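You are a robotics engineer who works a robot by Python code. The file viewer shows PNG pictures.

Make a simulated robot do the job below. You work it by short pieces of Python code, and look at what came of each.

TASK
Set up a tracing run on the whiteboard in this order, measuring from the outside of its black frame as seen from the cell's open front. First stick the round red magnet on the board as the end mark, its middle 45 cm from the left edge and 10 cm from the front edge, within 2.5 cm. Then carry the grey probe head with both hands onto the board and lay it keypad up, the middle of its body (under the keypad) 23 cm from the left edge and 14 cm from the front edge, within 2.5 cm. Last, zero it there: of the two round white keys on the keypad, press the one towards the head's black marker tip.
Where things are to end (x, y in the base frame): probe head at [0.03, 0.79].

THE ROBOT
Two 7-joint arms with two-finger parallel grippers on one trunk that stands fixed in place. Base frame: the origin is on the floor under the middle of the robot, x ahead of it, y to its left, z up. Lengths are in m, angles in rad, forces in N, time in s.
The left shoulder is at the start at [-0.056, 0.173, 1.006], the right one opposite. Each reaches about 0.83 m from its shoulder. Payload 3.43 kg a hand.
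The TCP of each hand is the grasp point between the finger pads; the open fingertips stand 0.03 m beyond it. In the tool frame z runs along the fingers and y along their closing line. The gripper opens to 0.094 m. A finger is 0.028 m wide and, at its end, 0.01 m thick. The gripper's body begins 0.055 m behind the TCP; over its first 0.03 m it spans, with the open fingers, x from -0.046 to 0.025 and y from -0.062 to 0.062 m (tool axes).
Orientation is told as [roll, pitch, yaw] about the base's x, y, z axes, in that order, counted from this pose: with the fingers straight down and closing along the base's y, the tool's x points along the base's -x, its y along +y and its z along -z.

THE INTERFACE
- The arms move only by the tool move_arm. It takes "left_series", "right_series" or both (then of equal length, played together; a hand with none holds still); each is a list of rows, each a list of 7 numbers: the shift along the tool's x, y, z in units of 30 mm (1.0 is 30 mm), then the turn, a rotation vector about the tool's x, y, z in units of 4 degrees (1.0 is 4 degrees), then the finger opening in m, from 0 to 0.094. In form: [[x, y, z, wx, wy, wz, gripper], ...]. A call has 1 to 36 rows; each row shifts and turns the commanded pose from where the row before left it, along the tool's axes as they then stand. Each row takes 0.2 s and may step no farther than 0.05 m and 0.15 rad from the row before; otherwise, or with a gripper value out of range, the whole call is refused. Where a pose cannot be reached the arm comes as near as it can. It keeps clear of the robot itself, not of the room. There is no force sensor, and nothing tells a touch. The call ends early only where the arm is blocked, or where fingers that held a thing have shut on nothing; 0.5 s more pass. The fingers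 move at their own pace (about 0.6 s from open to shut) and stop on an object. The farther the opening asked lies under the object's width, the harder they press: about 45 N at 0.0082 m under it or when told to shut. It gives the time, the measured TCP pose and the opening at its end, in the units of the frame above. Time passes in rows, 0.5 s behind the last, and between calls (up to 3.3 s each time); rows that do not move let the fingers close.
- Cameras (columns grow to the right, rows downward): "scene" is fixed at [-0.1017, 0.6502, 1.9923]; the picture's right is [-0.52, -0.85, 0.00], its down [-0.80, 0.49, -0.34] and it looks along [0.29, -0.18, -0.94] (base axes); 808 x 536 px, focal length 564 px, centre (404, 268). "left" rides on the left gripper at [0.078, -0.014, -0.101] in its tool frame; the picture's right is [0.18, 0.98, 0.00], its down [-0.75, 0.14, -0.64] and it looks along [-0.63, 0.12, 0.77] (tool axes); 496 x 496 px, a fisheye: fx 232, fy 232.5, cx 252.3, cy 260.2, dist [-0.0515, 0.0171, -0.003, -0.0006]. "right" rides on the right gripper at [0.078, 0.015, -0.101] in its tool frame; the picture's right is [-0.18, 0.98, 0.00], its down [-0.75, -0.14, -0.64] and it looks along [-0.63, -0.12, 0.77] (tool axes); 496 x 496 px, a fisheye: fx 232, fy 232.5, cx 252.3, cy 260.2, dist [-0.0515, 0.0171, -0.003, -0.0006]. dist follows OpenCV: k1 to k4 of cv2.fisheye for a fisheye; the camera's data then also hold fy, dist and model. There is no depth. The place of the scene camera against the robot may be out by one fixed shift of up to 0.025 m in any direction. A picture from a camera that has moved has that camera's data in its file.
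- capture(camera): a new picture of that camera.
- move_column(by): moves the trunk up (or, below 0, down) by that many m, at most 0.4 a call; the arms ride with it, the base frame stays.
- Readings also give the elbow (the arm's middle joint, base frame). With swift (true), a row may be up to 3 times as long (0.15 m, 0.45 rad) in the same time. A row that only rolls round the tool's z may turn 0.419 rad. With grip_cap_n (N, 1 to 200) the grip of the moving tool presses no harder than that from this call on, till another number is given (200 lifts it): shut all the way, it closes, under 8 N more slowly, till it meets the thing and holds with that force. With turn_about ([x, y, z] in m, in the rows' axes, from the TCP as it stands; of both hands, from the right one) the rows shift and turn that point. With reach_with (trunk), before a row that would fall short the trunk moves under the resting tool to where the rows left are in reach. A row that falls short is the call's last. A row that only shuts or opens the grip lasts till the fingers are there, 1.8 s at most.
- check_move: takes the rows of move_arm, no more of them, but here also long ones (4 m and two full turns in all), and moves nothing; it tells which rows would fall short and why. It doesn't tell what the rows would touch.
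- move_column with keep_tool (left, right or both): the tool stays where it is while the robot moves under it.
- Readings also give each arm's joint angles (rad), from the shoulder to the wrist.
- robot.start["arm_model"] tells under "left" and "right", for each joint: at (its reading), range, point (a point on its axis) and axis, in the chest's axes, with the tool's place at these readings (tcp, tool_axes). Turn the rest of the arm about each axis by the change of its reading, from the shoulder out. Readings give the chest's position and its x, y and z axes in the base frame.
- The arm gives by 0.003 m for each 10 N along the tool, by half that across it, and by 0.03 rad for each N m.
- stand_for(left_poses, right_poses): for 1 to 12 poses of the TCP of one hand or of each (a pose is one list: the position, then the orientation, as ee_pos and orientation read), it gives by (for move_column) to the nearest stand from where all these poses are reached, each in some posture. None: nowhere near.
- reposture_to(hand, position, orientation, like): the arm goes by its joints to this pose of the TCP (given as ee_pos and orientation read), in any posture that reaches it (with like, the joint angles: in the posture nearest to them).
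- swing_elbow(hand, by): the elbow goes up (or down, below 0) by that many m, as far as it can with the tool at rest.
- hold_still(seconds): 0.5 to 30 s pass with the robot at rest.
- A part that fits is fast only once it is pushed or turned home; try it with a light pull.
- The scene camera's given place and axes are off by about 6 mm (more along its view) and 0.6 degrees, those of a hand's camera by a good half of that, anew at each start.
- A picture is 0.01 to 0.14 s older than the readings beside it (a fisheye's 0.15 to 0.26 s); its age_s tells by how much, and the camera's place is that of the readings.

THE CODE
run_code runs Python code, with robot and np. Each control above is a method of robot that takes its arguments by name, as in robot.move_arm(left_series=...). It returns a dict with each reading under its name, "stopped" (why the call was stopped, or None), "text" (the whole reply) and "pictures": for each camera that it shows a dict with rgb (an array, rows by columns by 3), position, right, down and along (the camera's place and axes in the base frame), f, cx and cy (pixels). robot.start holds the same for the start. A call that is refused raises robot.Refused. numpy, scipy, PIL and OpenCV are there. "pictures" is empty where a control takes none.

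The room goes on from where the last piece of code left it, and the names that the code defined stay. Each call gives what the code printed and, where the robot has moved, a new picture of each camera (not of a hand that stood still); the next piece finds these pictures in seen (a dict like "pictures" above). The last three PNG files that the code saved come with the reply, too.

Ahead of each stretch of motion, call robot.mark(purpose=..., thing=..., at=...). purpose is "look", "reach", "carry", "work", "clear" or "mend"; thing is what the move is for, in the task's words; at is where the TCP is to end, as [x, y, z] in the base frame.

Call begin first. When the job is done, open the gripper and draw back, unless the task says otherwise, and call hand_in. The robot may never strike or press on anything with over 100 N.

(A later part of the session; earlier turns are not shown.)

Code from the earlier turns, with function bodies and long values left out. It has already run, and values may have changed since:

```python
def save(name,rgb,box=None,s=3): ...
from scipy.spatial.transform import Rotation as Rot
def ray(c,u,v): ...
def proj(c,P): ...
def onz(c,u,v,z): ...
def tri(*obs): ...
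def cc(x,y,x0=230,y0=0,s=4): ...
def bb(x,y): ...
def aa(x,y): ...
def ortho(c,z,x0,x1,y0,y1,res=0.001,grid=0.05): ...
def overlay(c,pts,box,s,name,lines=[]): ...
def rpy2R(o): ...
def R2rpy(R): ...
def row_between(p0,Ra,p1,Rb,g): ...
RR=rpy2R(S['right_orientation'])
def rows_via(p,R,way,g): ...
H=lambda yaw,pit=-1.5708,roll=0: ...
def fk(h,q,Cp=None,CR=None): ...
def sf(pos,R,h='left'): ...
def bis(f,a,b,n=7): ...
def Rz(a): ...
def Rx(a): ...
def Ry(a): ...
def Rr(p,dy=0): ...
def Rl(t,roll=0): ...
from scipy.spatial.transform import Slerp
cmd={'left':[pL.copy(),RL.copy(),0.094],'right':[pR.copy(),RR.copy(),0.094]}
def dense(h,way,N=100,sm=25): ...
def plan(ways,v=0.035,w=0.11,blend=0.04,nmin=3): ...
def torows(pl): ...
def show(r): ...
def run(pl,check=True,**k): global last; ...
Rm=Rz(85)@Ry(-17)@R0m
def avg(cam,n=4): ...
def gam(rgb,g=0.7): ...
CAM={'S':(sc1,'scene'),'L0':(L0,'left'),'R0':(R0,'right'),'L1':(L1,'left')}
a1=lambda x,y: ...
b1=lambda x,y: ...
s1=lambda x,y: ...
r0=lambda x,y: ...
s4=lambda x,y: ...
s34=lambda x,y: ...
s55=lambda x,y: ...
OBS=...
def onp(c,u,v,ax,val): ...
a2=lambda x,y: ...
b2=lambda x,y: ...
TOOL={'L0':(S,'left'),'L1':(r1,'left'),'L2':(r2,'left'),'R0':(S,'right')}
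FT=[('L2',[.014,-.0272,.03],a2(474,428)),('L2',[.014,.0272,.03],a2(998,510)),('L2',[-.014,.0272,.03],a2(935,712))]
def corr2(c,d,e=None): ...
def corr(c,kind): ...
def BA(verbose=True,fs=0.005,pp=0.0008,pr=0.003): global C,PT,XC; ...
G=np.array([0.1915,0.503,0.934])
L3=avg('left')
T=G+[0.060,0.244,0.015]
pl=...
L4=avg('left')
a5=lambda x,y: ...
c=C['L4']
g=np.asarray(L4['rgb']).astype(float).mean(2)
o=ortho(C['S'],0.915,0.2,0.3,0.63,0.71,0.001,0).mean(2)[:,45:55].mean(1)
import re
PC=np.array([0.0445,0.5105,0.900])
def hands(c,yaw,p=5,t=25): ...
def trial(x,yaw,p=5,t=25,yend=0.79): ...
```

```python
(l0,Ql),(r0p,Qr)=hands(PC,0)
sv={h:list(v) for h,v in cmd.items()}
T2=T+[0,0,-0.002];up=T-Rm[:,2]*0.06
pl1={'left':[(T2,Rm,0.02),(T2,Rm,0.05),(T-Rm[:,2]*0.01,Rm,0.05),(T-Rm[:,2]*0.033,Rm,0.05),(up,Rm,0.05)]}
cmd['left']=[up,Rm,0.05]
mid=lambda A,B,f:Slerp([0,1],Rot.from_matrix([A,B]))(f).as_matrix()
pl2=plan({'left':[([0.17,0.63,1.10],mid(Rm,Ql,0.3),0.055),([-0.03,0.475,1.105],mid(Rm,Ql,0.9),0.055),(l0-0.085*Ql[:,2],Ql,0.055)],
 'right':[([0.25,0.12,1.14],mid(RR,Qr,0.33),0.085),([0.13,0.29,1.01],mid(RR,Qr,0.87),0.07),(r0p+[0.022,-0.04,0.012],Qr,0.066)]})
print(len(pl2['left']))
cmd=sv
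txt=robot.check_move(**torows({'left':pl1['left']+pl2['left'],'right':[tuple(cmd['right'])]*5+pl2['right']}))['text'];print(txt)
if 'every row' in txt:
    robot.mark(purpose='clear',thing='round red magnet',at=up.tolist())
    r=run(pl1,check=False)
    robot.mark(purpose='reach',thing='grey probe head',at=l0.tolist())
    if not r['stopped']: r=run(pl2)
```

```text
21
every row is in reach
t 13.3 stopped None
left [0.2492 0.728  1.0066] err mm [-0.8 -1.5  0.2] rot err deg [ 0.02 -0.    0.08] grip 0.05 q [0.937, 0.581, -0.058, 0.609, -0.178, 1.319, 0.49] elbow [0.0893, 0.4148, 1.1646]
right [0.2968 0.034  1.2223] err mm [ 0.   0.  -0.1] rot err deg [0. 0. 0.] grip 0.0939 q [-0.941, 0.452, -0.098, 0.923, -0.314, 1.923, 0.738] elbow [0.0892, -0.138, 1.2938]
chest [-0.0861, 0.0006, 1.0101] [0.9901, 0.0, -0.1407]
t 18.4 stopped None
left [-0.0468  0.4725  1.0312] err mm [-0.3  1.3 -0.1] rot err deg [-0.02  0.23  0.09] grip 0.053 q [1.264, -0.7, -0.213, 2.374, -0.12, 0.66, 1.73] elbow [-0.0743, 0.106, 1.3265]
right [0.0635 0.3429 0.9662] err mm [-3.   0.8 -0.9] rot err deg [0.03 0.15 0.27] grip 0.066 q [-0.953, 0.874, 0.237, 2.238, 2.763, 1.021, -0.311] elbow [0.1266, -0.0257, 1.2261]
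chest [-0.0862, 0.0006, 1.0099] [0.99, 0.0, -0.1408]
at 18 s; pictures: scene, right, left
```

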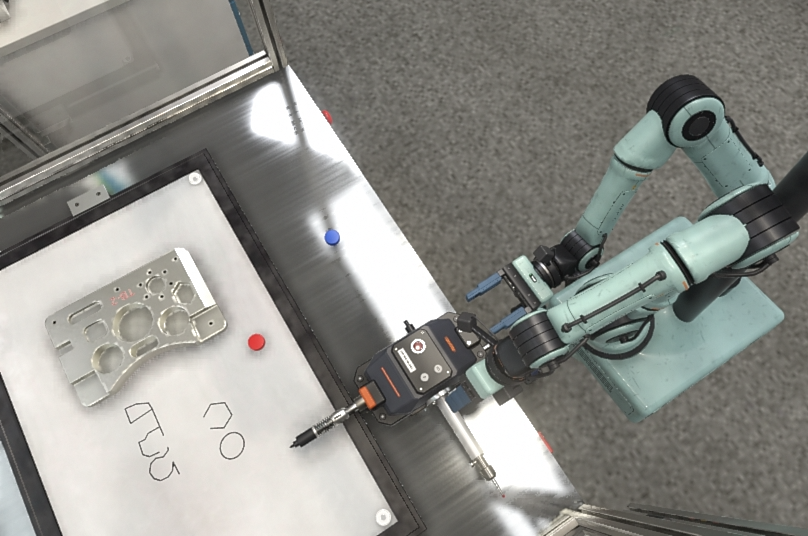

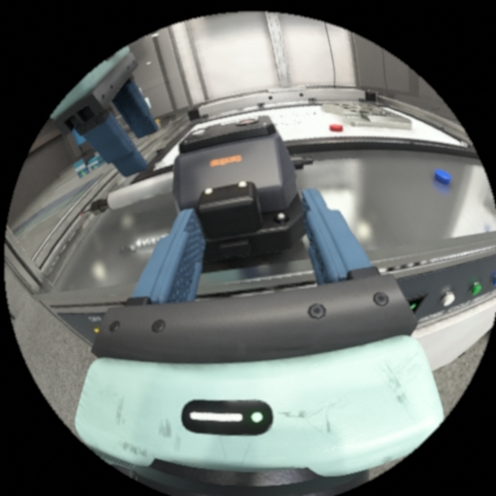

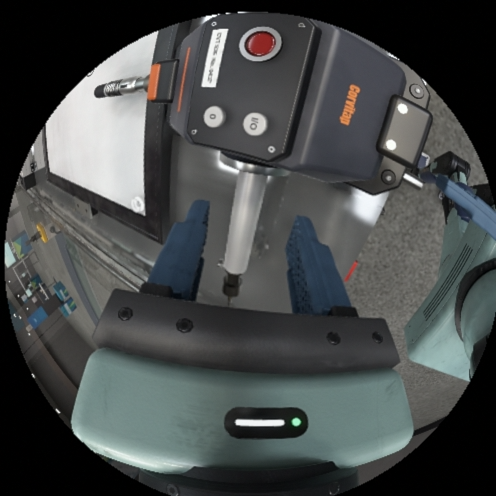

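```python
L5=avg('left');R5=avg('right');sc5=avg('scene');r5=last
rr=robot.capture(camera='right');print(rr['text'])
print(R5['position'],last['pictures'].get('right',{}).get('position'))
print('magnet',onz(C['S'],256.2,341.7,0.924))
save('a.png',gam(R5['rgb'],.6),(80,100,380,320),5)
save('b.png',gam(L5['rgb'],.7),(80,0,460,320),4)
```

```text
taken
[0.0809 0.2496 1.0539] None
magnet [0.2497 0.75   0.924 ]
at 18 s; pictures: a.png, b.png
```

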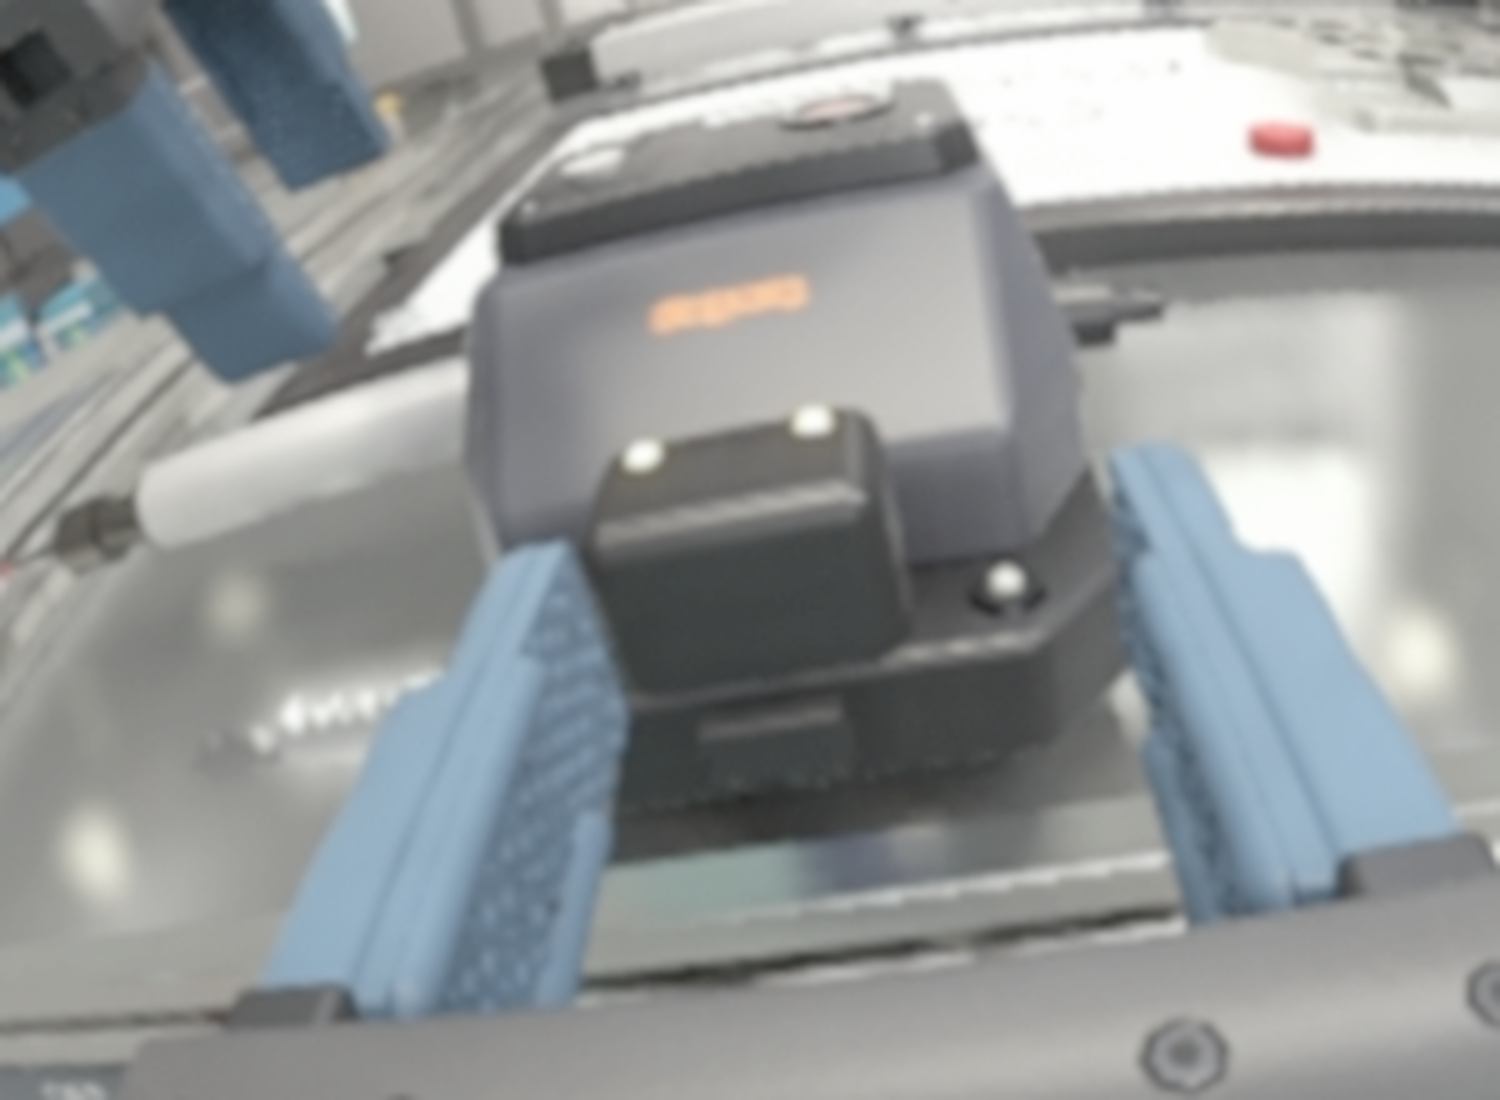

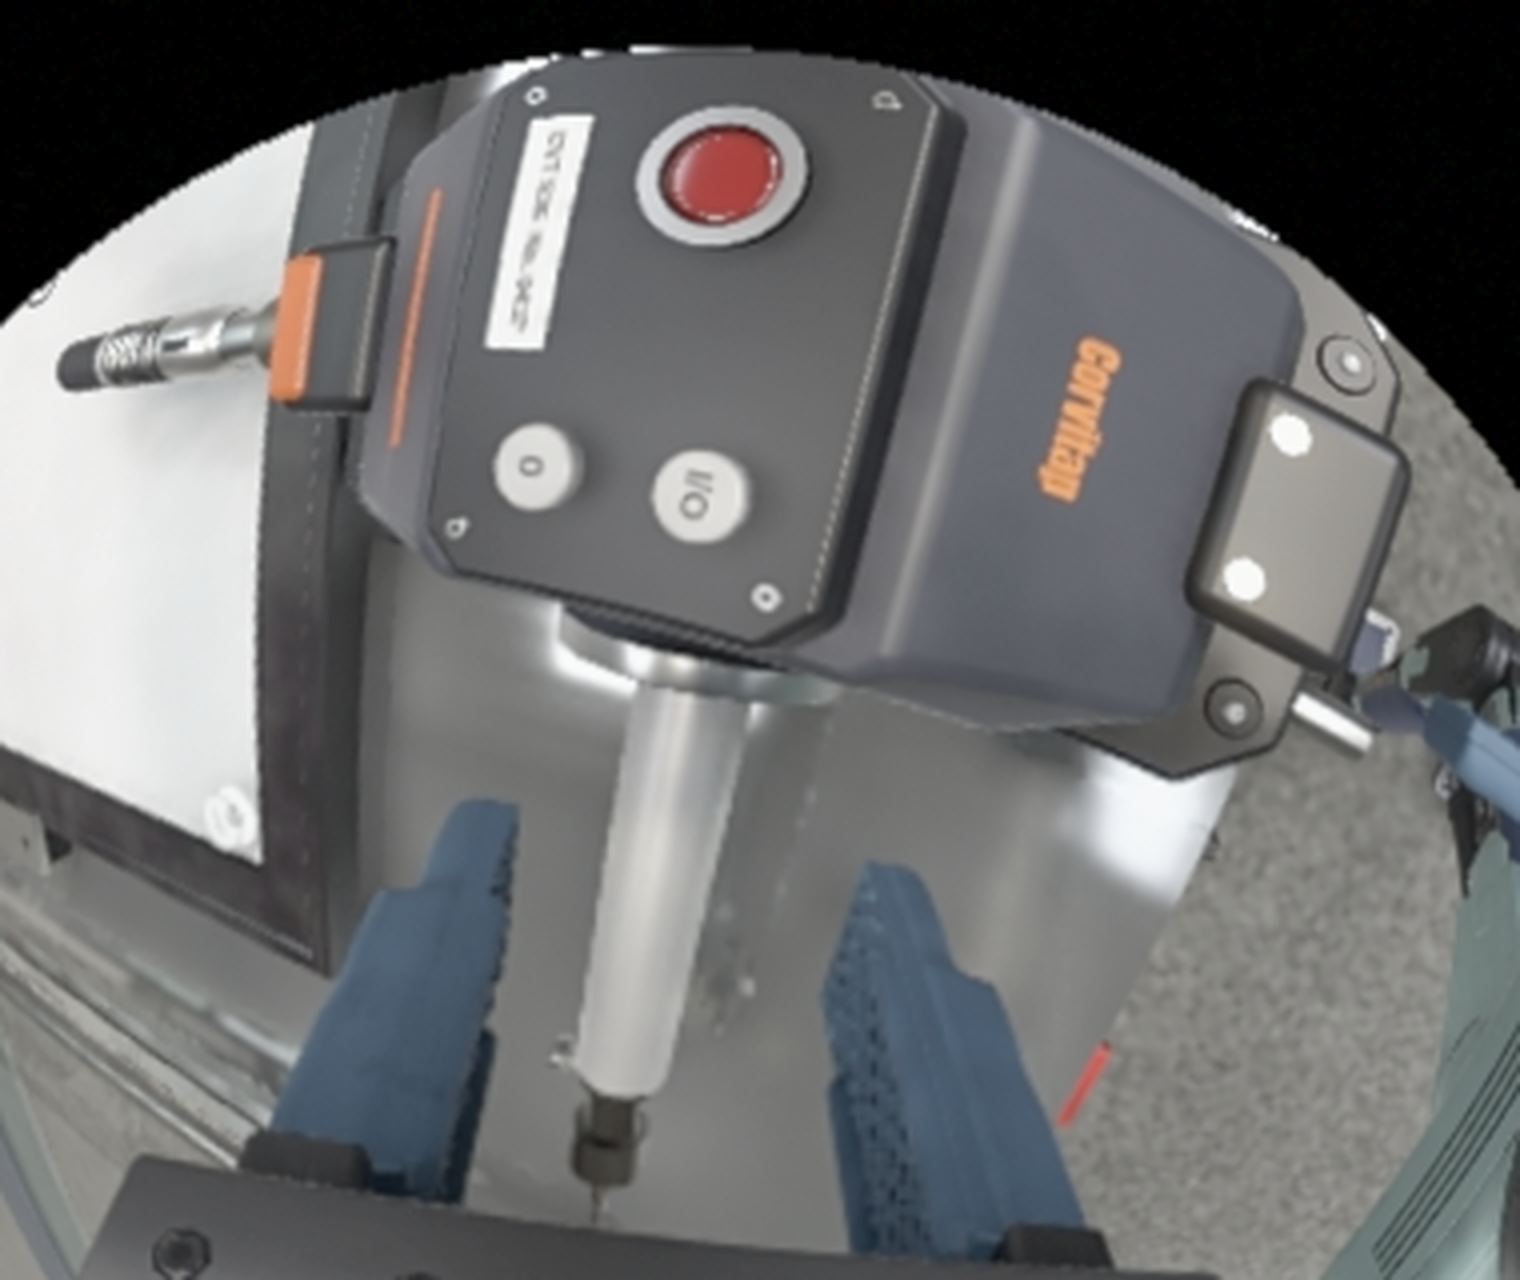

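```python
CAM['L5']=(L5,'left');CAM['R5']=(R5,'right');TOOL['R5']=(r5,'right')
l5=lambda x,y:cc(x,y,80,0,4);q5=lambda x,y:cc(x,y,80,100,5)
for n,uv in dict(btn=(722,176),bs1=(1291,434),bs2=(1245,579),fs1=(1351,362),k1=(886,100),k2=(536,96),k3=(765,597),keyA=(696,497),keyZ=(533,467),oFL=(327,975),pin=(1368,740),wFL=(263,864)).items(): OBS[n]['L5']=l5(*uv)
for n,uv in dict(bs1=(813,419),bs2=(642,454),fs1=(1006,578),k1=(924,122),k3=(528,208),ruby=(6,571),btn=(836,108)).items(): OBS[n]['R5']=q5(*uv)
OBS['k4']={'S':s1(566,1112),'L5':l5(456,528)}
OBS['fs3']={'S':s1(984,869),'L5':l5(1236,712)}
OBS['red2']={'S':(256.2,341.7),'R5':q5(1282,132)}
OBS['blue']['R5']=(443,174.5)
FT+=[('R5',[.014,-.0337,.03],q5(570,540)),('R5',[.014,.0337,.03],q5(1110,453)),('R5',[-.014,-.0337,.03],q5(628,705))]
BA()
c=C['R5'];l=C['L5']
print('body foot',onz(c,*q5(915,565),0.936),onz(c,*q5(1025,547),0.936),'block foot',onp(c,*q5(760,680),1,0.3945),'sides',onp(c,*q5(588,545),1,0.398),onp(c,*q5(888,490),1,0.408))
print('body knee',onp(c,*q5(1000,425),1,0.418),tri((c,*q5(1003,425)),(C['L1'],*a1(560,455)),(C['L2'],*b2(797,520))))
print('body foot corner',tri((c,*q5(1028,547)),(C['L1'],*a1(522,360)),(C['L2'],*b2(742,385))))
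print('tube',[onz(l,*l5(*p),0.947) for p in((632,700),(748,715),(577,1060),(668,1075))], onz(l,*l5(700,695),0.97))
```

```text
cost 42.37887193720688 red [0.1921 0.5061 0.9118] oFL [-0.1931  0.6501  0.9186]
[[ 0.0102 -0.0108  0.0134  0.0021  0.0028  0.0053  0.0016 -0.0005  0.0007]
 [ 0.0013 -0.0016  0.0024 -0.0026  0.0017  0.0028  0.0016 -0.001  -0.001 ]
 [-0.0005  0.0055  0.0052 -0.0006  0.0019 -0.      0.0025 -0.0011 -0.    ]]
[[ 0.     -0.0001  0.0001  0.     -0.001   0.0004]
 [ 0.0002  0.0001 -0.0001  0.0002  0.0025  0.0015]
 [-0.0006 -0.0004  0.0004 -0.0009  0.0016  0.0002]
 [ 0.0005  0.0016 -0.0021  0.0016 -0.0006  0.0013]
 [ 0.0004  0.0003  0.0004 -0.0008  0.0008  0.0006]
 [-0.0009 -0.0002 -0.      0.0003 -0.0013 -0.0002]
 [ 0.0004 -0.0001  0.0002 -0.0029  0.0016 -0.0013]
 [ 0.0002 -0.0001  0.0004  0.0002 -0.0001 -0.0006]]
scene shift
[ 0.0072 -0.0164 -0.009 ]
red [0.1921 0.5061 0.9118] sd [0.6 1.2 1.5] {'S': 0.3, 'L0': 0.6, 'L1': 0.5, 'L2': 0.3, 'L3': 0.1}
blue [0.3698 0.52   0.9106] sd [1.2 1.2 1.7] {'S': 0.1, 'L0': 0.2, 'L1': 0.6, 'R0': 0.3, 'L2': 0.2, 'R5': 0.0}
btn [0.0683 0.5026 1.0017] sd [0.6 0.9 1.1] {'S': 0.3, 'L0': 0.3, 'L1': 0.2, 'L5': 0.4, 'R5': 0.2}
bs1 [0.0588 0.4159 0.9675] sd [0.6 0.7 1.1] {'S': 0.3, 'L0': 0.2, 'L1': 0.2, 'L5': 0.1, 'R5': 0.1}
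bs2 [0.0308 0.4159 0.9675] sd [0.7 0.8 1.1] {'S': 0.4, 'L0': 0.2, 'L1': 0.2, 'L5': 0.3, 'R5': 0.3}
fs1 [0.0848 0.4039 0.9396] sd [0.6 0.7 1.2] {'S': 0.2, 'L0': 0.3, 'L1': 0.4, 'L2': 0.3, 'L5': 0.1, 'R5': 0.2}
fs2 [0.0848 0.6177 0.9386] sd [1.1 1.5 2.1] {'S': 0.3, 'L0': 0.5}
k1 [0.0856 0.4829 0.9994] sd [0.6 0.8 1.1] {'S': 0.3, 'L0': 0.1, 'L1': 0.4, 'L2': 0.1, 'L5': 0.1, 'R5': 0.3}
k2 [0.0852 0.5391 0.9989] sd [0.7 1.1 1.2] {'S': 0.4, 'L0': 0.5, 'L1': 0.4, 'L5': 0.1}
k3 [0.0036 0.483  0.9994] sd [0.7 0.9 1.1] {'S': 0.0, 'L1': 0.1, 'L2': 0.1, 'L5': 0.0, 'R5': 0.0}
keyA [0.0164 0.495  1.003 ] sd [0.7 0.9 1.1] {'S': 0.2, 'L1': 0.1, 'L2': 0.6, 'L5': 0.2}
keyZ [0.0166 0.5227 1.0033] sd [0.7 1.  1.1] {'S': 0.2, 'L1': 0.1, 'L2': 0.1, 'L5': 0.3}
ruby [-0.2177  0.5107  0.9482] sd [1.4 1.3 1.6] {'S': 0.1, 'L1': 0.2, 'R5': 0.2}
O [0.1063 0.8743 0.9138] sd [1.3 2.  1.7] {'S': 0.1, 'L0': 0.1, 'L4': 0.1}
hole [0.3268 0.8068 0.9295] sd [1.3 2.1 1.8] {'S': 0.2, 'L0': 0.2, 'L4': 0.2}
wFR [0.6536 0.687  0.9185] sd [2.9 2.2 2.6] {'S': 0.2, 'L1': 1.5, 'R0': 0.4}
wFL [-0.1574  0.6866  0.9163] sd [1.5 2.  2.2] {'S': 0.9, 'L5': 0.6}
oFR [0.6917 0.6516 0.9191] sd [3.1 2.1 2.7] {'S': 0.1, 'L1': 0.3, 'R0': 0.4}
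oFL [-0.1931  0.6501  0.9186] sd [1.5 1.6 1.8] {'S': 0.5, 'L1': 0.2, 'L5': 0.3}
pin [0.0122 0.3711 0.9276] sd [0.8 0.8 1.5] {'S': 0.4, 'L1': 0.9, 'L5': 0.2}
k4 [0.0034 0.5385 0.9998] sd [0.8 1.2 1.4] {'S': 0.1, 'L5': 0.1}
fs3 [0.0049 0.4037 0.9398] sd [0.9 1.2 4.3] {'S': 0.2, 'L5': 0.1}
red2 [0.25   0.7495 0.9255] sd [1.2 1.8 2.2] {'S': 0.2, 'R5': 0.2}
body foot [0.0699 0.4174 0.936 ] [0.0892 0.4179 0.936 ] block foot [0.0434 0.3945 0.9341] sides [0.023  0.398  0.9628] [0.0686 0.408  0.9569]
body knee [0.0877 0.418  0.9602] (array([0.0886, 0.4202, 0.9581]), [0.0008, 0.0005, 0.001])
body foot corner (array([0.089 , 0.414 , 0.9389]), [0.0006, 0.0006, 0.0001])
tube [array([-0.0393,  0.5249,  0.947 ]), array([-0.0341,  0.4978,  0.947 ]), array([-0.1473,  0.5243,  0.947 ]), array([-0.1376,  0.4967,  0.947 ])] [-0.025   0.5006  0.97  ]
at 18 s; pictures: none, as the robot has not moved
```

```python
pT=np.array(r5['right_ee_pos']);RT=rpy2R(r5['right_orientation'])
lines=[[pT+RT@[dx,sy*0.0335,dz] for dx,dz in((.014,-.03),(.014,.03),(-.014,.03),(-.014,-.03))] for sy in(-1,1)]
overlay(dict(C['S'],rgb=gam(sc5['rgb'])),[],(440,250,560,370),8,'a.png',lines)
overlay(dict(C['L5'],rgb=gam(L5['rgb'])),[],(376,100,496,240),8,'b.png',lines)
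overlay(dict(C['R5'],rgb=gam(R5['rgb'])),[],(130,160,380,320),5,'c.png',lines)
PC=np.array([0.0446,0.5108,0.900])
def hands(c,yaw,p=5,t=25):
    Q=Rz(yaw);RRr=Rr(p);RLl=Rl(t,180)
    pr=np.array([0,0.4135-0.5108,0.0555])-0.03*RRr[:,2]
    plf=np.array([-0.0895,0,0.048])-0.006*RLl[:,2]
    return (c+Q@plf,Q@RLl),(c+Q@pr,Q@RRr)
def short(tx): return re.sub(r'; (no clear|another).*','',tx).replace('\n',' | ').replace(' hand would fall short','')
def trial2(cs,p=5):
    wl=[];wr=[]
    for *c,yw in cs:
        a,b=hands(np.array(c),yw,p);wl.append(a);wr.append(b)
    return short(robot.check_move(left_series=rows_via(*cmd['left'][:2],wl,0.04),right_series=rows_via(*cmd['right'][:2],wr,0.05))['text'])
for p in(5,10):
  for xm in(0.045,0.06,0.08):
    for xe,yw in((0.036,0),(0.036,3),(0.042,0),(0.042,3)):
        print(p,xm,xe,yw,trial2([(*PC,0),(0.047,0.512,0.945,0),(xm,0.58,0.95,yw/2),(xm,0.66,0.95,yw),(xe+0.003,0.74,0.94,yw),(xe,0.755,0.93,yw),(xe,0.757,0.913,yw),(xe,0.79,0.913,yw)],p))
```

```text
5 0.045 0.036 0 right: row 6, 7, 8 (row 6: the arm would meet the other arm; short by 0.014 m and 0.0 rad
5 0.045 0.036 3 right: row 7, 8 (row 7: the arm would meet the other arm; short by 0.009 m and 0.0 rad
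5 0.045 0.042 0 right: row 6, 7, 8 (row 6: the arm would meet the other arm; short by 0.011 m and 0.0 rad
5 0.045 0.042 3 right: row 7, 8 (row 7: the arm would meet the other arm; short by 0.009 m and 0.0 rad
5 0.06 0.036 0 right: row 6, 7, 8 (row 6: the arm would meet the other arm; short by 0.005 m and 0.0 rad
5 0.06 0.036 3 left: row 7 (row 7: the arm would meet the other arm; short by 0.01 m and 0.0 rad | right: row 7, 8 (row 7: the arm would meet the other arm; short by 0.01 m and 0.0 rad
5 0.06 0.042 0 right: row 6, 7, 8 (row 6: the arm would meet the other arm; short by 0.007 m and 0.0 rad
5 0.06 0.042 3 left: row 8 (row 8: the arm would meet the other arm; short by 0.024 m and 0.0 rad | right: row 7, 8 (row 7: the arm would meet the other arm; short by 0.01 m and 0.0 rad
5 0.08 0.036 0 right: row 6, 7, 8 (row 6: the arm would meet the other arm; short by 0.005 m and 0.0 rad
5 0.08 0.036 3 left: row 8 (row 8: the arm would meet the other arm; short by 0.024 m and 0.0 rad | right: row 7, 8 (row 7: the arm would meet the other arm; short by 0.017 m and 0.0 rad
5 0.08 0.042 0 right: row 6, 7, 8 (row 6: the arm would meet the other arm; short by 0.007 m and 0.0 rad
5 0.08 0.042 3 left: row 7 (row 7: the arm would meet the other arm; short by 0.01 m and 0.0 rad | right: row 7, 8 (row 7: the arm would meet the other arm; short by 0.01 m and 0.0 rad
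10 0.045 0.036 0 right: row 6, 7, 8 (row 6: the arm would meet the other arm; short by 0.009 m and 0.0 rad
10 0.045 0.036 3 right: row 8 (row 8: the arm would meet the other arm; short by 0.033 m and 0.0 rad
10 0.045 0.042 0 right: row 6, 7, 8 (row 6: the arm would meet the other arm; short by 0.006 m and 0.0 rad
10 0.045 0.042 3 right: row 8 (row 8: the arm would meet the other arm; short by 0.032 m and 0.0 rad
10 0.06 0.036 0 right: row 6, 7, 8 (row 6: the arm would meet the other arm; short by 0.009 m and 0.0 rad
10 0.06 0.036 3 right: row 8 (row 8: the arm would meet the other arm; short by 0.033 m and 0.0 rad
10 0.06 0.042 0 right: row 6, 7, 8 (row 6: the arm would meet the other arm; short by 0.006 m and 0.0 rad
10 0.06 0.042 3 right: row 8 (row 8: the arm is stretched; short by 0.032 m and 0.0 rad
10 0.08 0.036 0 right: row 6, 7, 8 (row 6: the arm would meet the other arm; short by 0.008 m and 0.0 rad
10 0.08 0.036 3 right: row 8 (row 8: the arm would meet the other arm; short by 0.034 m and 0.0 rad
10 0.08 0.042 0 right: row 6, 7, 8 (row 6: the arm would meet the other arm; short by 0.006 m and 0.0 rad
10 0.08 0.042 3 right: row 8 (row 8: the arm is stretched; short by 0.032 m and 0.0 rad
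at 18 s; pictures: scene, a.png, b.png, c.png
```

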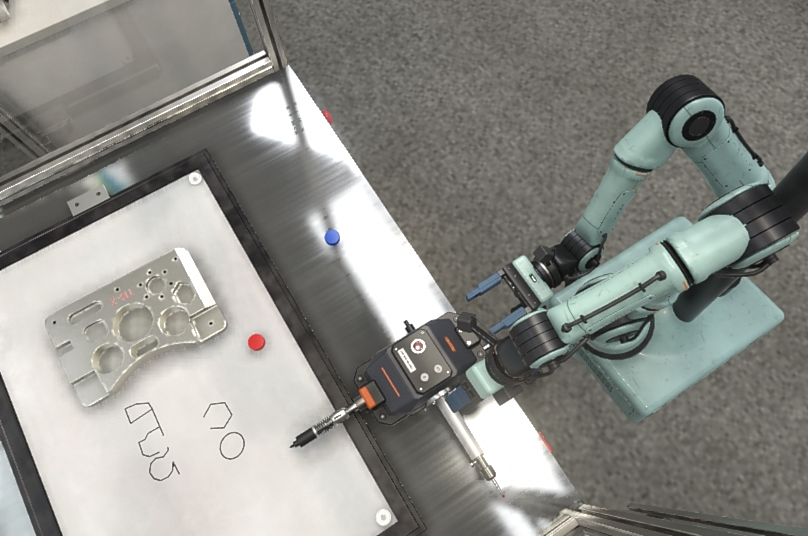

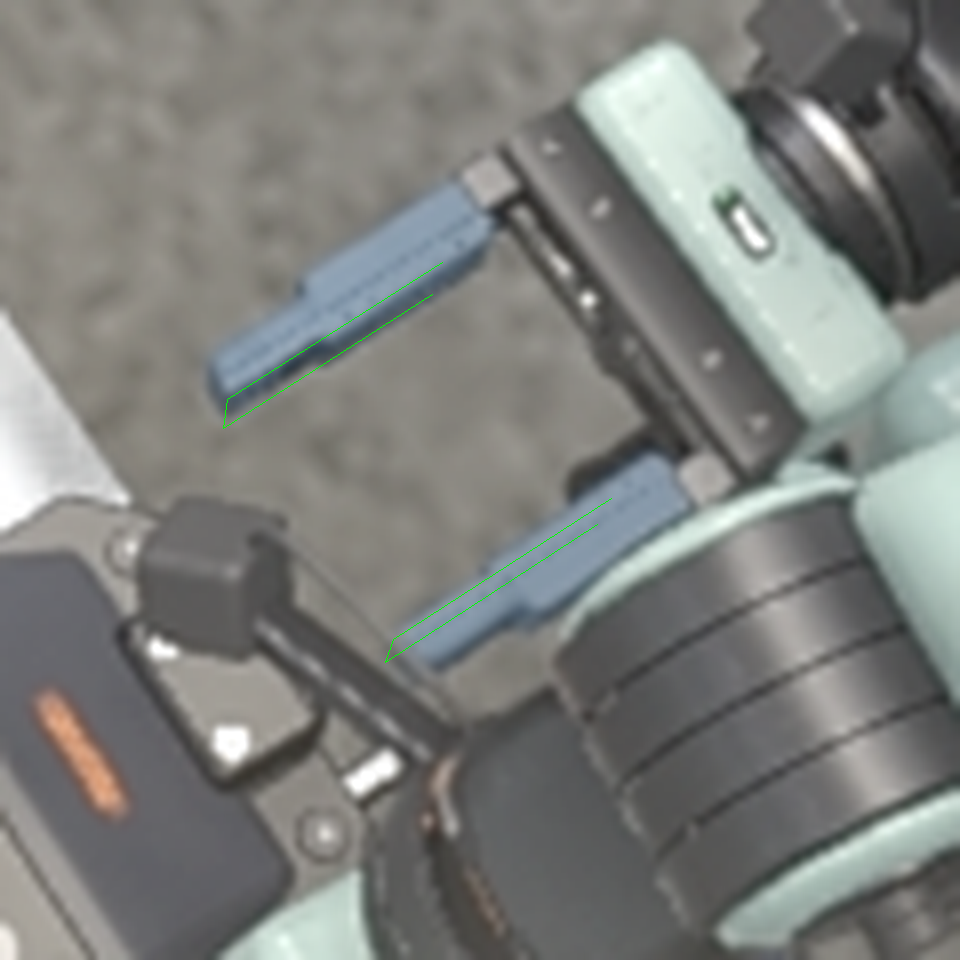

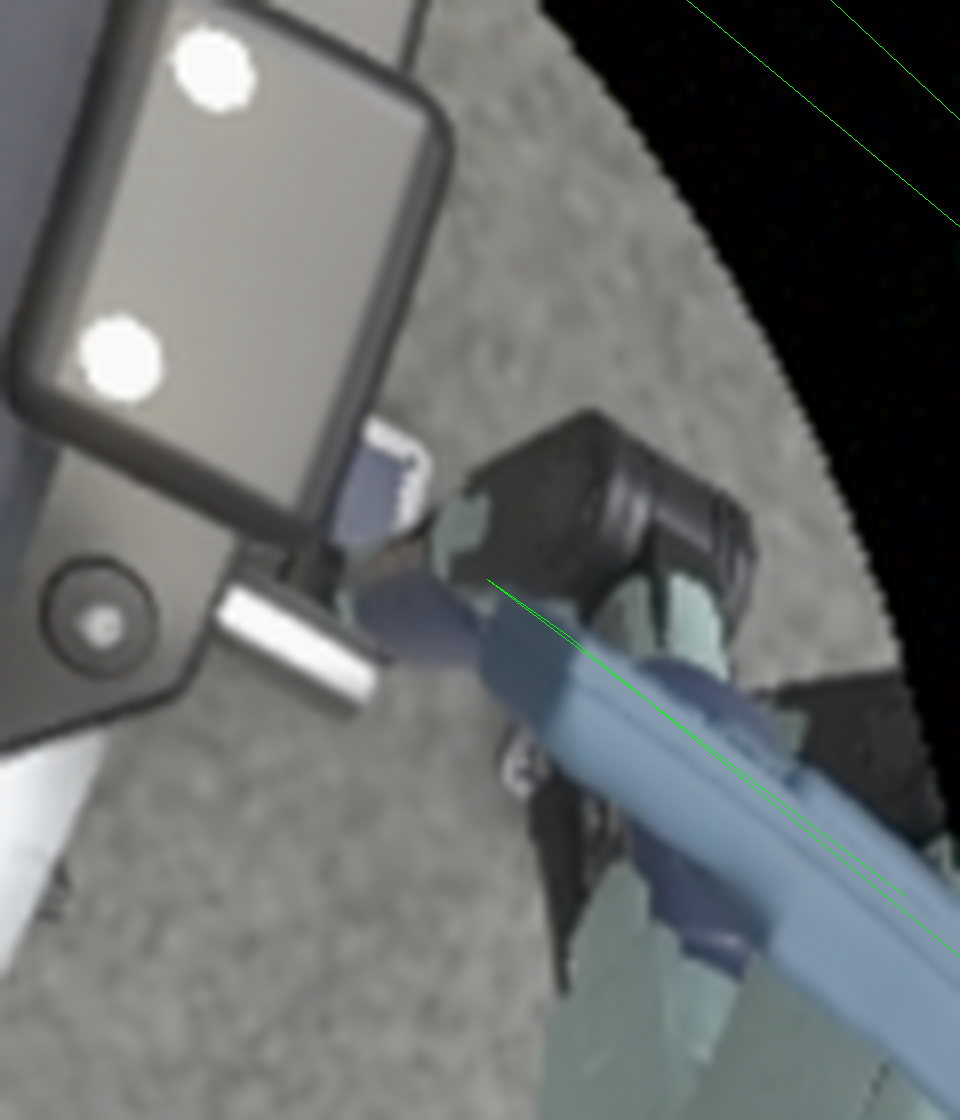

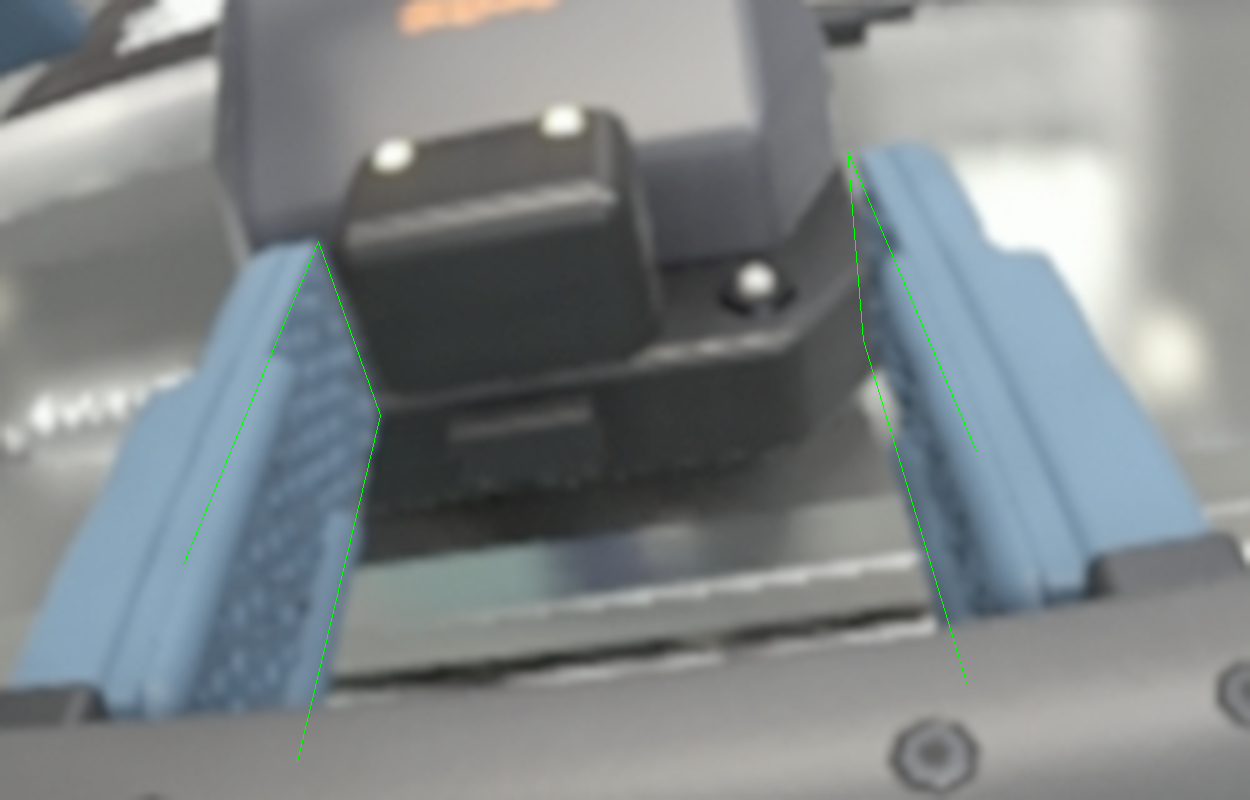

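```python
def hands(c,yaw,p=10,t=25):
    Q=Rz(yaw);RRr=Rr(p);RLl=Rl(t,180)
    pr=np.array([0.0003,0.4108-0.5108,0.0552])-0.03*RRr[:,2]
    plf=np.array([-0.0895,0,0.048])-0.006*RLl[:,2]
    return (c+Q@plf,Q@RLl),(c+Q@pr,Q@RRr)
(l0,Ql),(r0p,Qr)=hands(PC,0)
print(l0,r0p)
robot.mark(purpose='reach',thing='grey probe head',at=l0.tolist())
pl=plan({'left':[(l0-0.04*Ql[:,2],Ql,0.05),(l0,Ql,0.045)],'right':[(r0p+[0.001,-0.022,0.003],Qr,0.062),(r0p,Qr,0.058)]},v=0.02,blend=0.008)
r=run(pl)
L6=avg('left');R6=avg('right');r6=last
save('a.png',gam(R6['rgb'],.6),(80,80,400,320),4.5)
save('b.png',gam(L6['rgb'],.7),(60,0,460,320),3.6)
```

```text
[-0.0449  0.5083  0.9534] [0.0449 0.3813 0.9604]
NOT RUN right hand would fall short: row 5 (row 5: the arm would meet the other arm; short by 0.006 m and 0.0 rad; the last pose is in reach with the trunk moved by -0.05 m; with reach_with the robot looks for a place from which the rows are in reach)
at 18 s; pictures: scene, a.png, b.png
```

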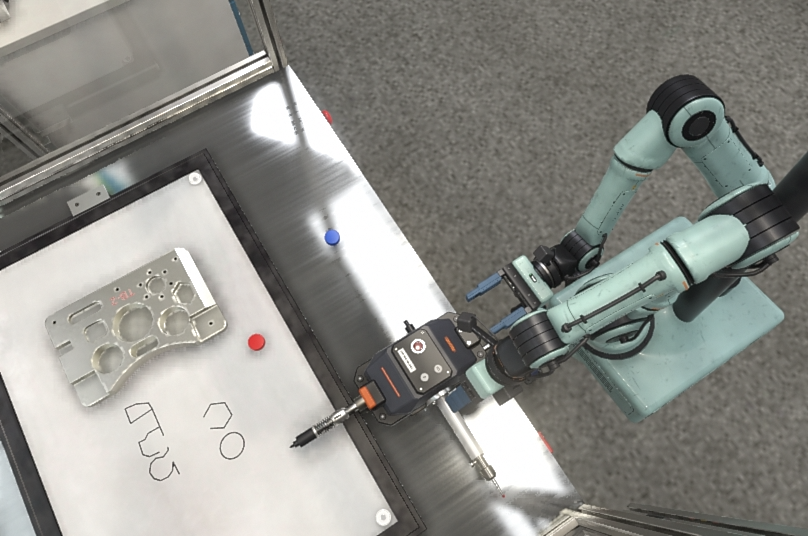

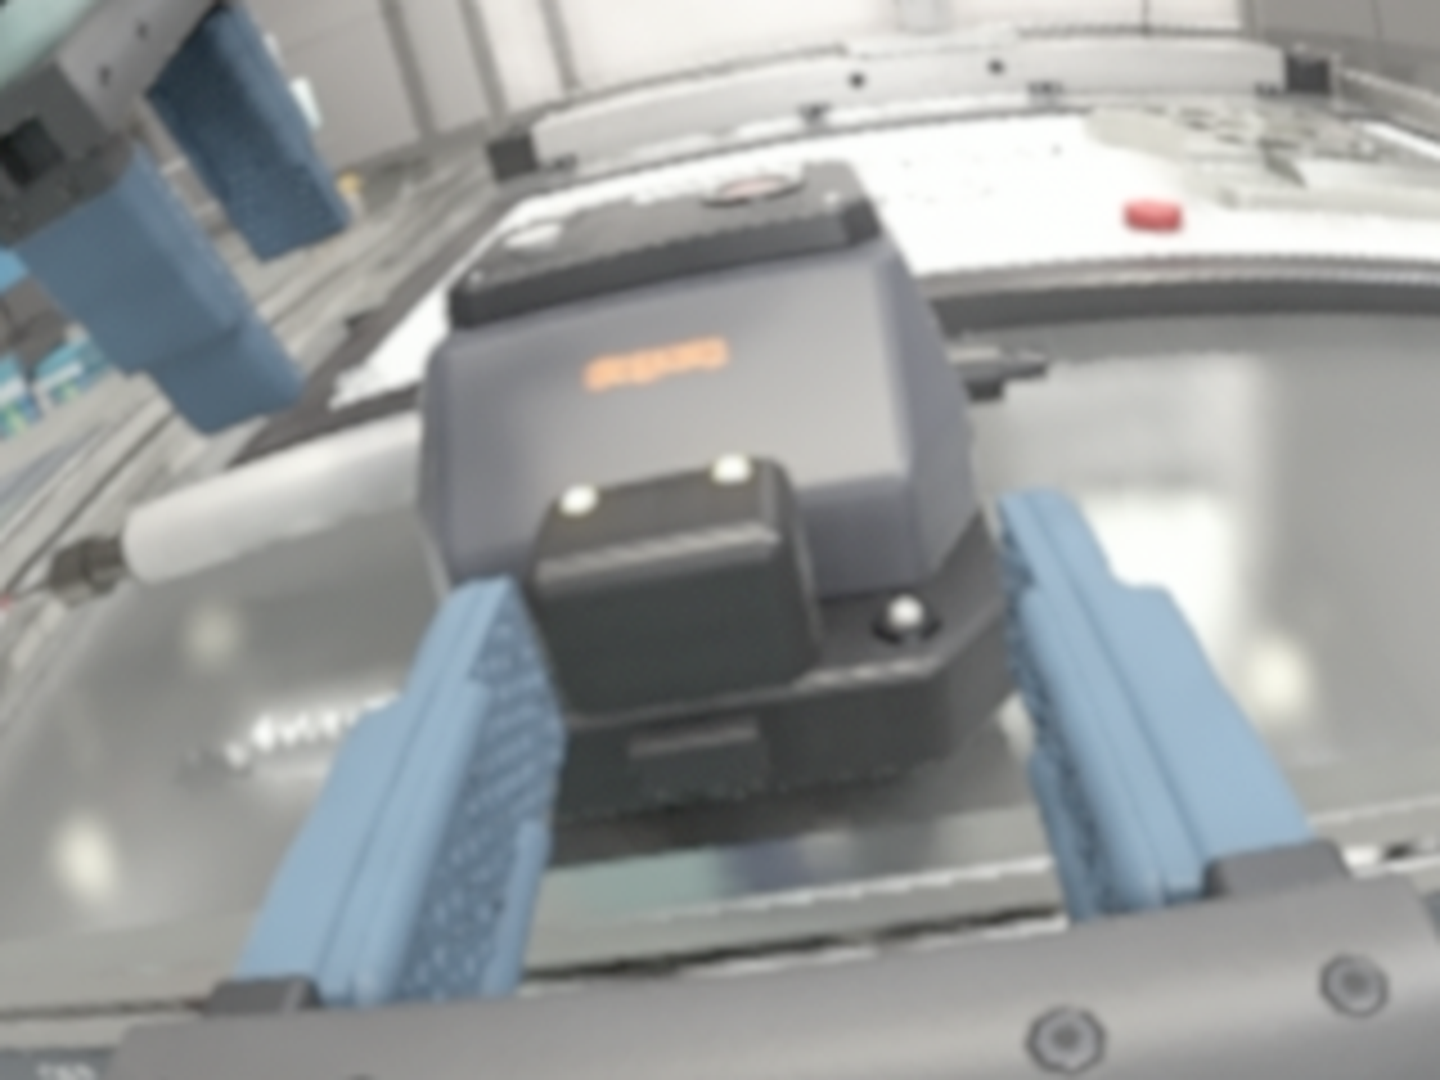

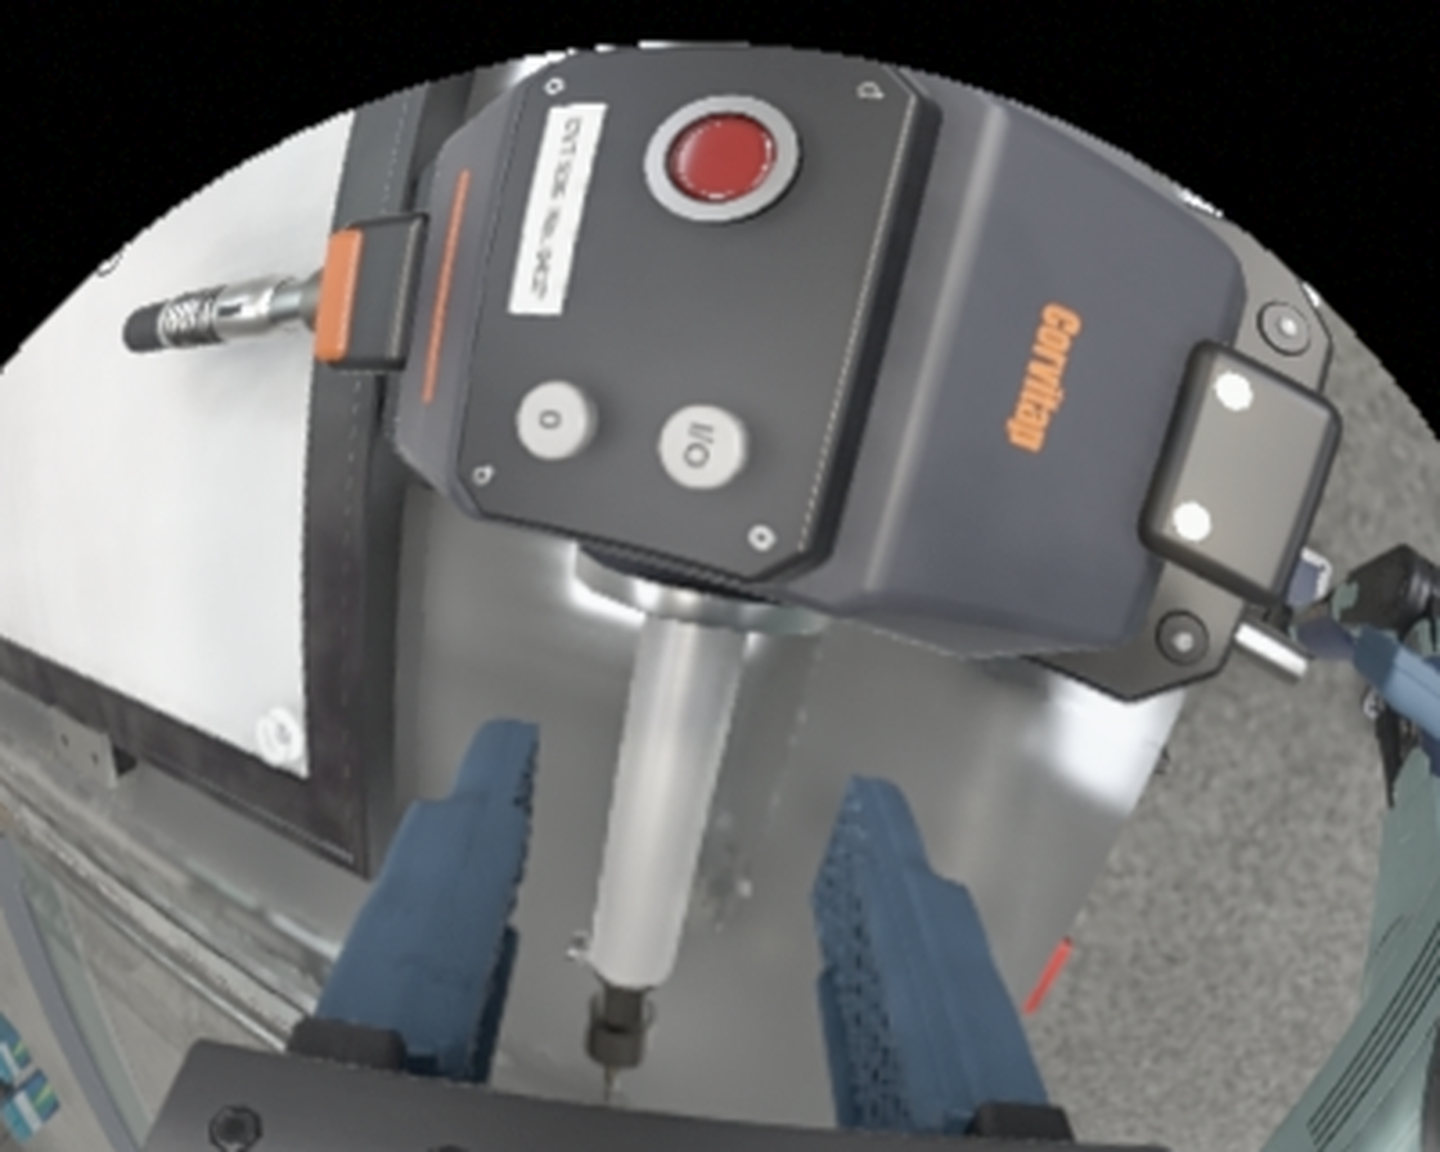

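```python
for p in(0,3,5,7,8):
    (l0,Ql),(r0p,Qr)=hands(PC,0,p)
    pl=plan({'left':[(l0-0.04*Ql[:,2],Ql,0.05),(l0,Ql,0.045)],'right':[(r0p+[0.001,-0.022,0.003],Qr,0.062),(r0p,Qr,0.058)]},v=0.02,blend=0.008)
    print(p,short(robot.check_move(**torows(pl))['text']))
    pl['left'].append(pl['left'][-1]);pl['right'].append((r0p+[-0.04,0,0],Qr,0.058))
    print('   margin',short(robot.check_move(**torows(pl))['text']))
    for xe,yw in((0.038,1.5),(0.038,3),(0.038,5)):
        print('   ',xe,yw,trial2([(*PC,0),(0.052,0.515,0.945,1),(0.07,0.58,0.95,yw),(0.07,0.66,0.95,yw),(xe+0.006,0.74,0.935,yw),(xe,0.755,0.925,yw),(xe,0.757,0.913,yw),(xe,0.79,0.913,yw)],p))
```

```text
0 every row is in reach
   margin right: row 8 (row 8: joint 5 at its end (1 is at the shoulder); short by 0.013 m and 0.0 rad
    0.038 1.5 right: row 6, 8 (row 6: the arm would meet the other arm; short by 0.009 m and 0.0 rad
    0.038 3 right: row 7, 8 (row 7: the arm would meet the other arm; short by 0.012 m and 0.0 rad
    0.038 5 right: row 7, 8 (row 7: the arm would meet the other arm; short by 0.011 m and 0.0 rad
3 every row is in reach
   margin right: row 8 (row 8: joint 5 at its end (1 is at the shoulder); short by 0.026 m and 0.0 rad; the last pose is in reach with the trunk moved by -0.15 m; with reach_with the robot looks for a place from which the rows are in reach)
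    0.038 1.5 right: row 8 (row 8: the arm is stretched; short by 0.017 m and 0.0 rad
    0.038 3 left: row 8 (row 8: the arm would meet the other arm; short by 0.024 m and 0.0 rad | right: row 7, 8 (row 7: the arm would meet the other arm; short by 0.012 m and 0.0 rad
    0.038 5 right: row 8 (row 8: the arm would meet the other arm; short by 0.033 m and 0.0 rad
5 every row is in reach
   margin right: row 8 (row 8: joint 5 at its end (1 is at the shoulder); short by 0.022 m and 0.017 rad; the last pose is in reach with the trunk moved by -0.15 m; with reach_with the robot looks for a place from which the rows are in reach)
    0.038 1.5 left: row 8 (row 8: the arm would meet the other arm; short by 0.024 m and 0.0 rad | right: row 7, 8 (row 7: the arm would meet the other arm; short by 0.012 m and 0.0 rad
    0.038 3 right: row 8 (row 8: the arm would meet the other arm; short by 0.032 m and 0.0 rad
    0.038 5 right: row 8 (row 8: the arm is stretched; short by 0.029 m and 0.0 rad
7 every row is in reach
   margin right: row 8 (row 8: joint 5 at its end (1 is at the shoulder); short by 0.025 m and 0.0 rad; the last pose is in reach with the trunk moved by -0.15 m; with reach_with the robot looks for a place from which the rows are in reach)
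    0.038 1.5 right: row 7, 8 (row 7: the arm would meet the other arm; short by 0.012 m and 0.0 rad
    0.038 3 right: row 8 (row 8: the arm would meet the other arm; short by 0.032 m and 0.0 rad
    0.038 5 right: row 8 (row 8: the arm is stretched; short by 0.031 m and 0.0 rad
8 every row is in reach
   margin right: row 8 (row 8: joint 5 at its end (1 is at the shoulder); short by 0.025 m and 0.0 rad; the last pose is in reach with the trunk moved by -0.15 m; with reach_with the robot looks for a place from which the rows are in reach)
    0.038 1.5 right: row 7, 8 (row 7: the arm would meet the other arm; short by 0.011 m and 0.0 rad
    0.038 3 right: row 8 (row 8: the arm would meet the other arm; short by 0.032 m and 0.0 rad
    0.038 5 right: row 8 (row 8: the arm is stretched; short by 0.031 m and 0.0 rad
at 18 s; pictures: scene
```

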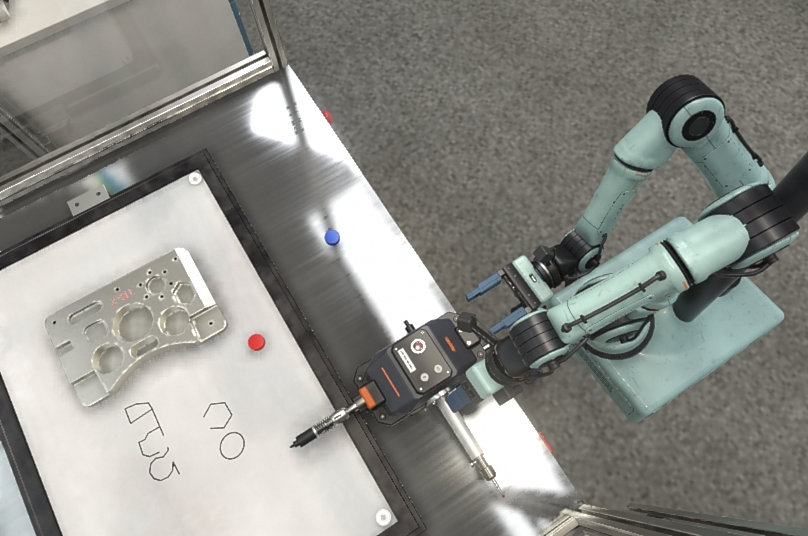

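```python
PP=5
(l0,Ql),(r0p,Qr)=hands(PC,0,PP)
print(l0,r0p)
robot.mark(purpose='reach',thing='grey probe head',at=l0.tolist())
pl=plan({'left':[(l0-0.04*Ql[:,2],Ql,0.05),(l0,Ql,0.045)],'right':[(r0p+[0.001,-0.022,0.003],Qr,0.062),(r0p,Qr,0.058)]},v=0.02,blend=0.008)
r=run(pl)
if r:
    L6=avg('left');R6=avg('right');r6=last
    save('a.png',gam(R6['rgb'],.6),(80,80,400,320),4.5)
    save('b.png',gam(L6['rgb'],.7),(60,0,460,320),3.6)
```

```text
[-0.0449  0.5083  0.9534] [0.0449 0.3809 0.9578]
t 21.0 stopped None
left [-0.0437  0.5065  0.9533] err mm [ 1.2 -1.8 -0.1] rot err deg [-0.13  0.11  0.03] grip 0.0453 q [1.403, -0.415, -0.148, 2.436, 0.18, 0.335, 1.44] elbow [-0.0343, 0.1894, 1.3279]
right [0.0436 0.381  0.9591] err mm [-1.3  0.1  1.3] rot err deg [-0.03  0.14  0.15] grip 0.0571 q [-1.033, 0.97, 0.253, 2.119, 2.847, 1.002, -0.34] elbow [0.1123, 0.0094, 1.2139]
chest [-0.0861, 0.0006, 1.0102] [0.9901, 0.0, -0.1406]
at 21 s; pictures: scene, right, left, a.png, b.png
```

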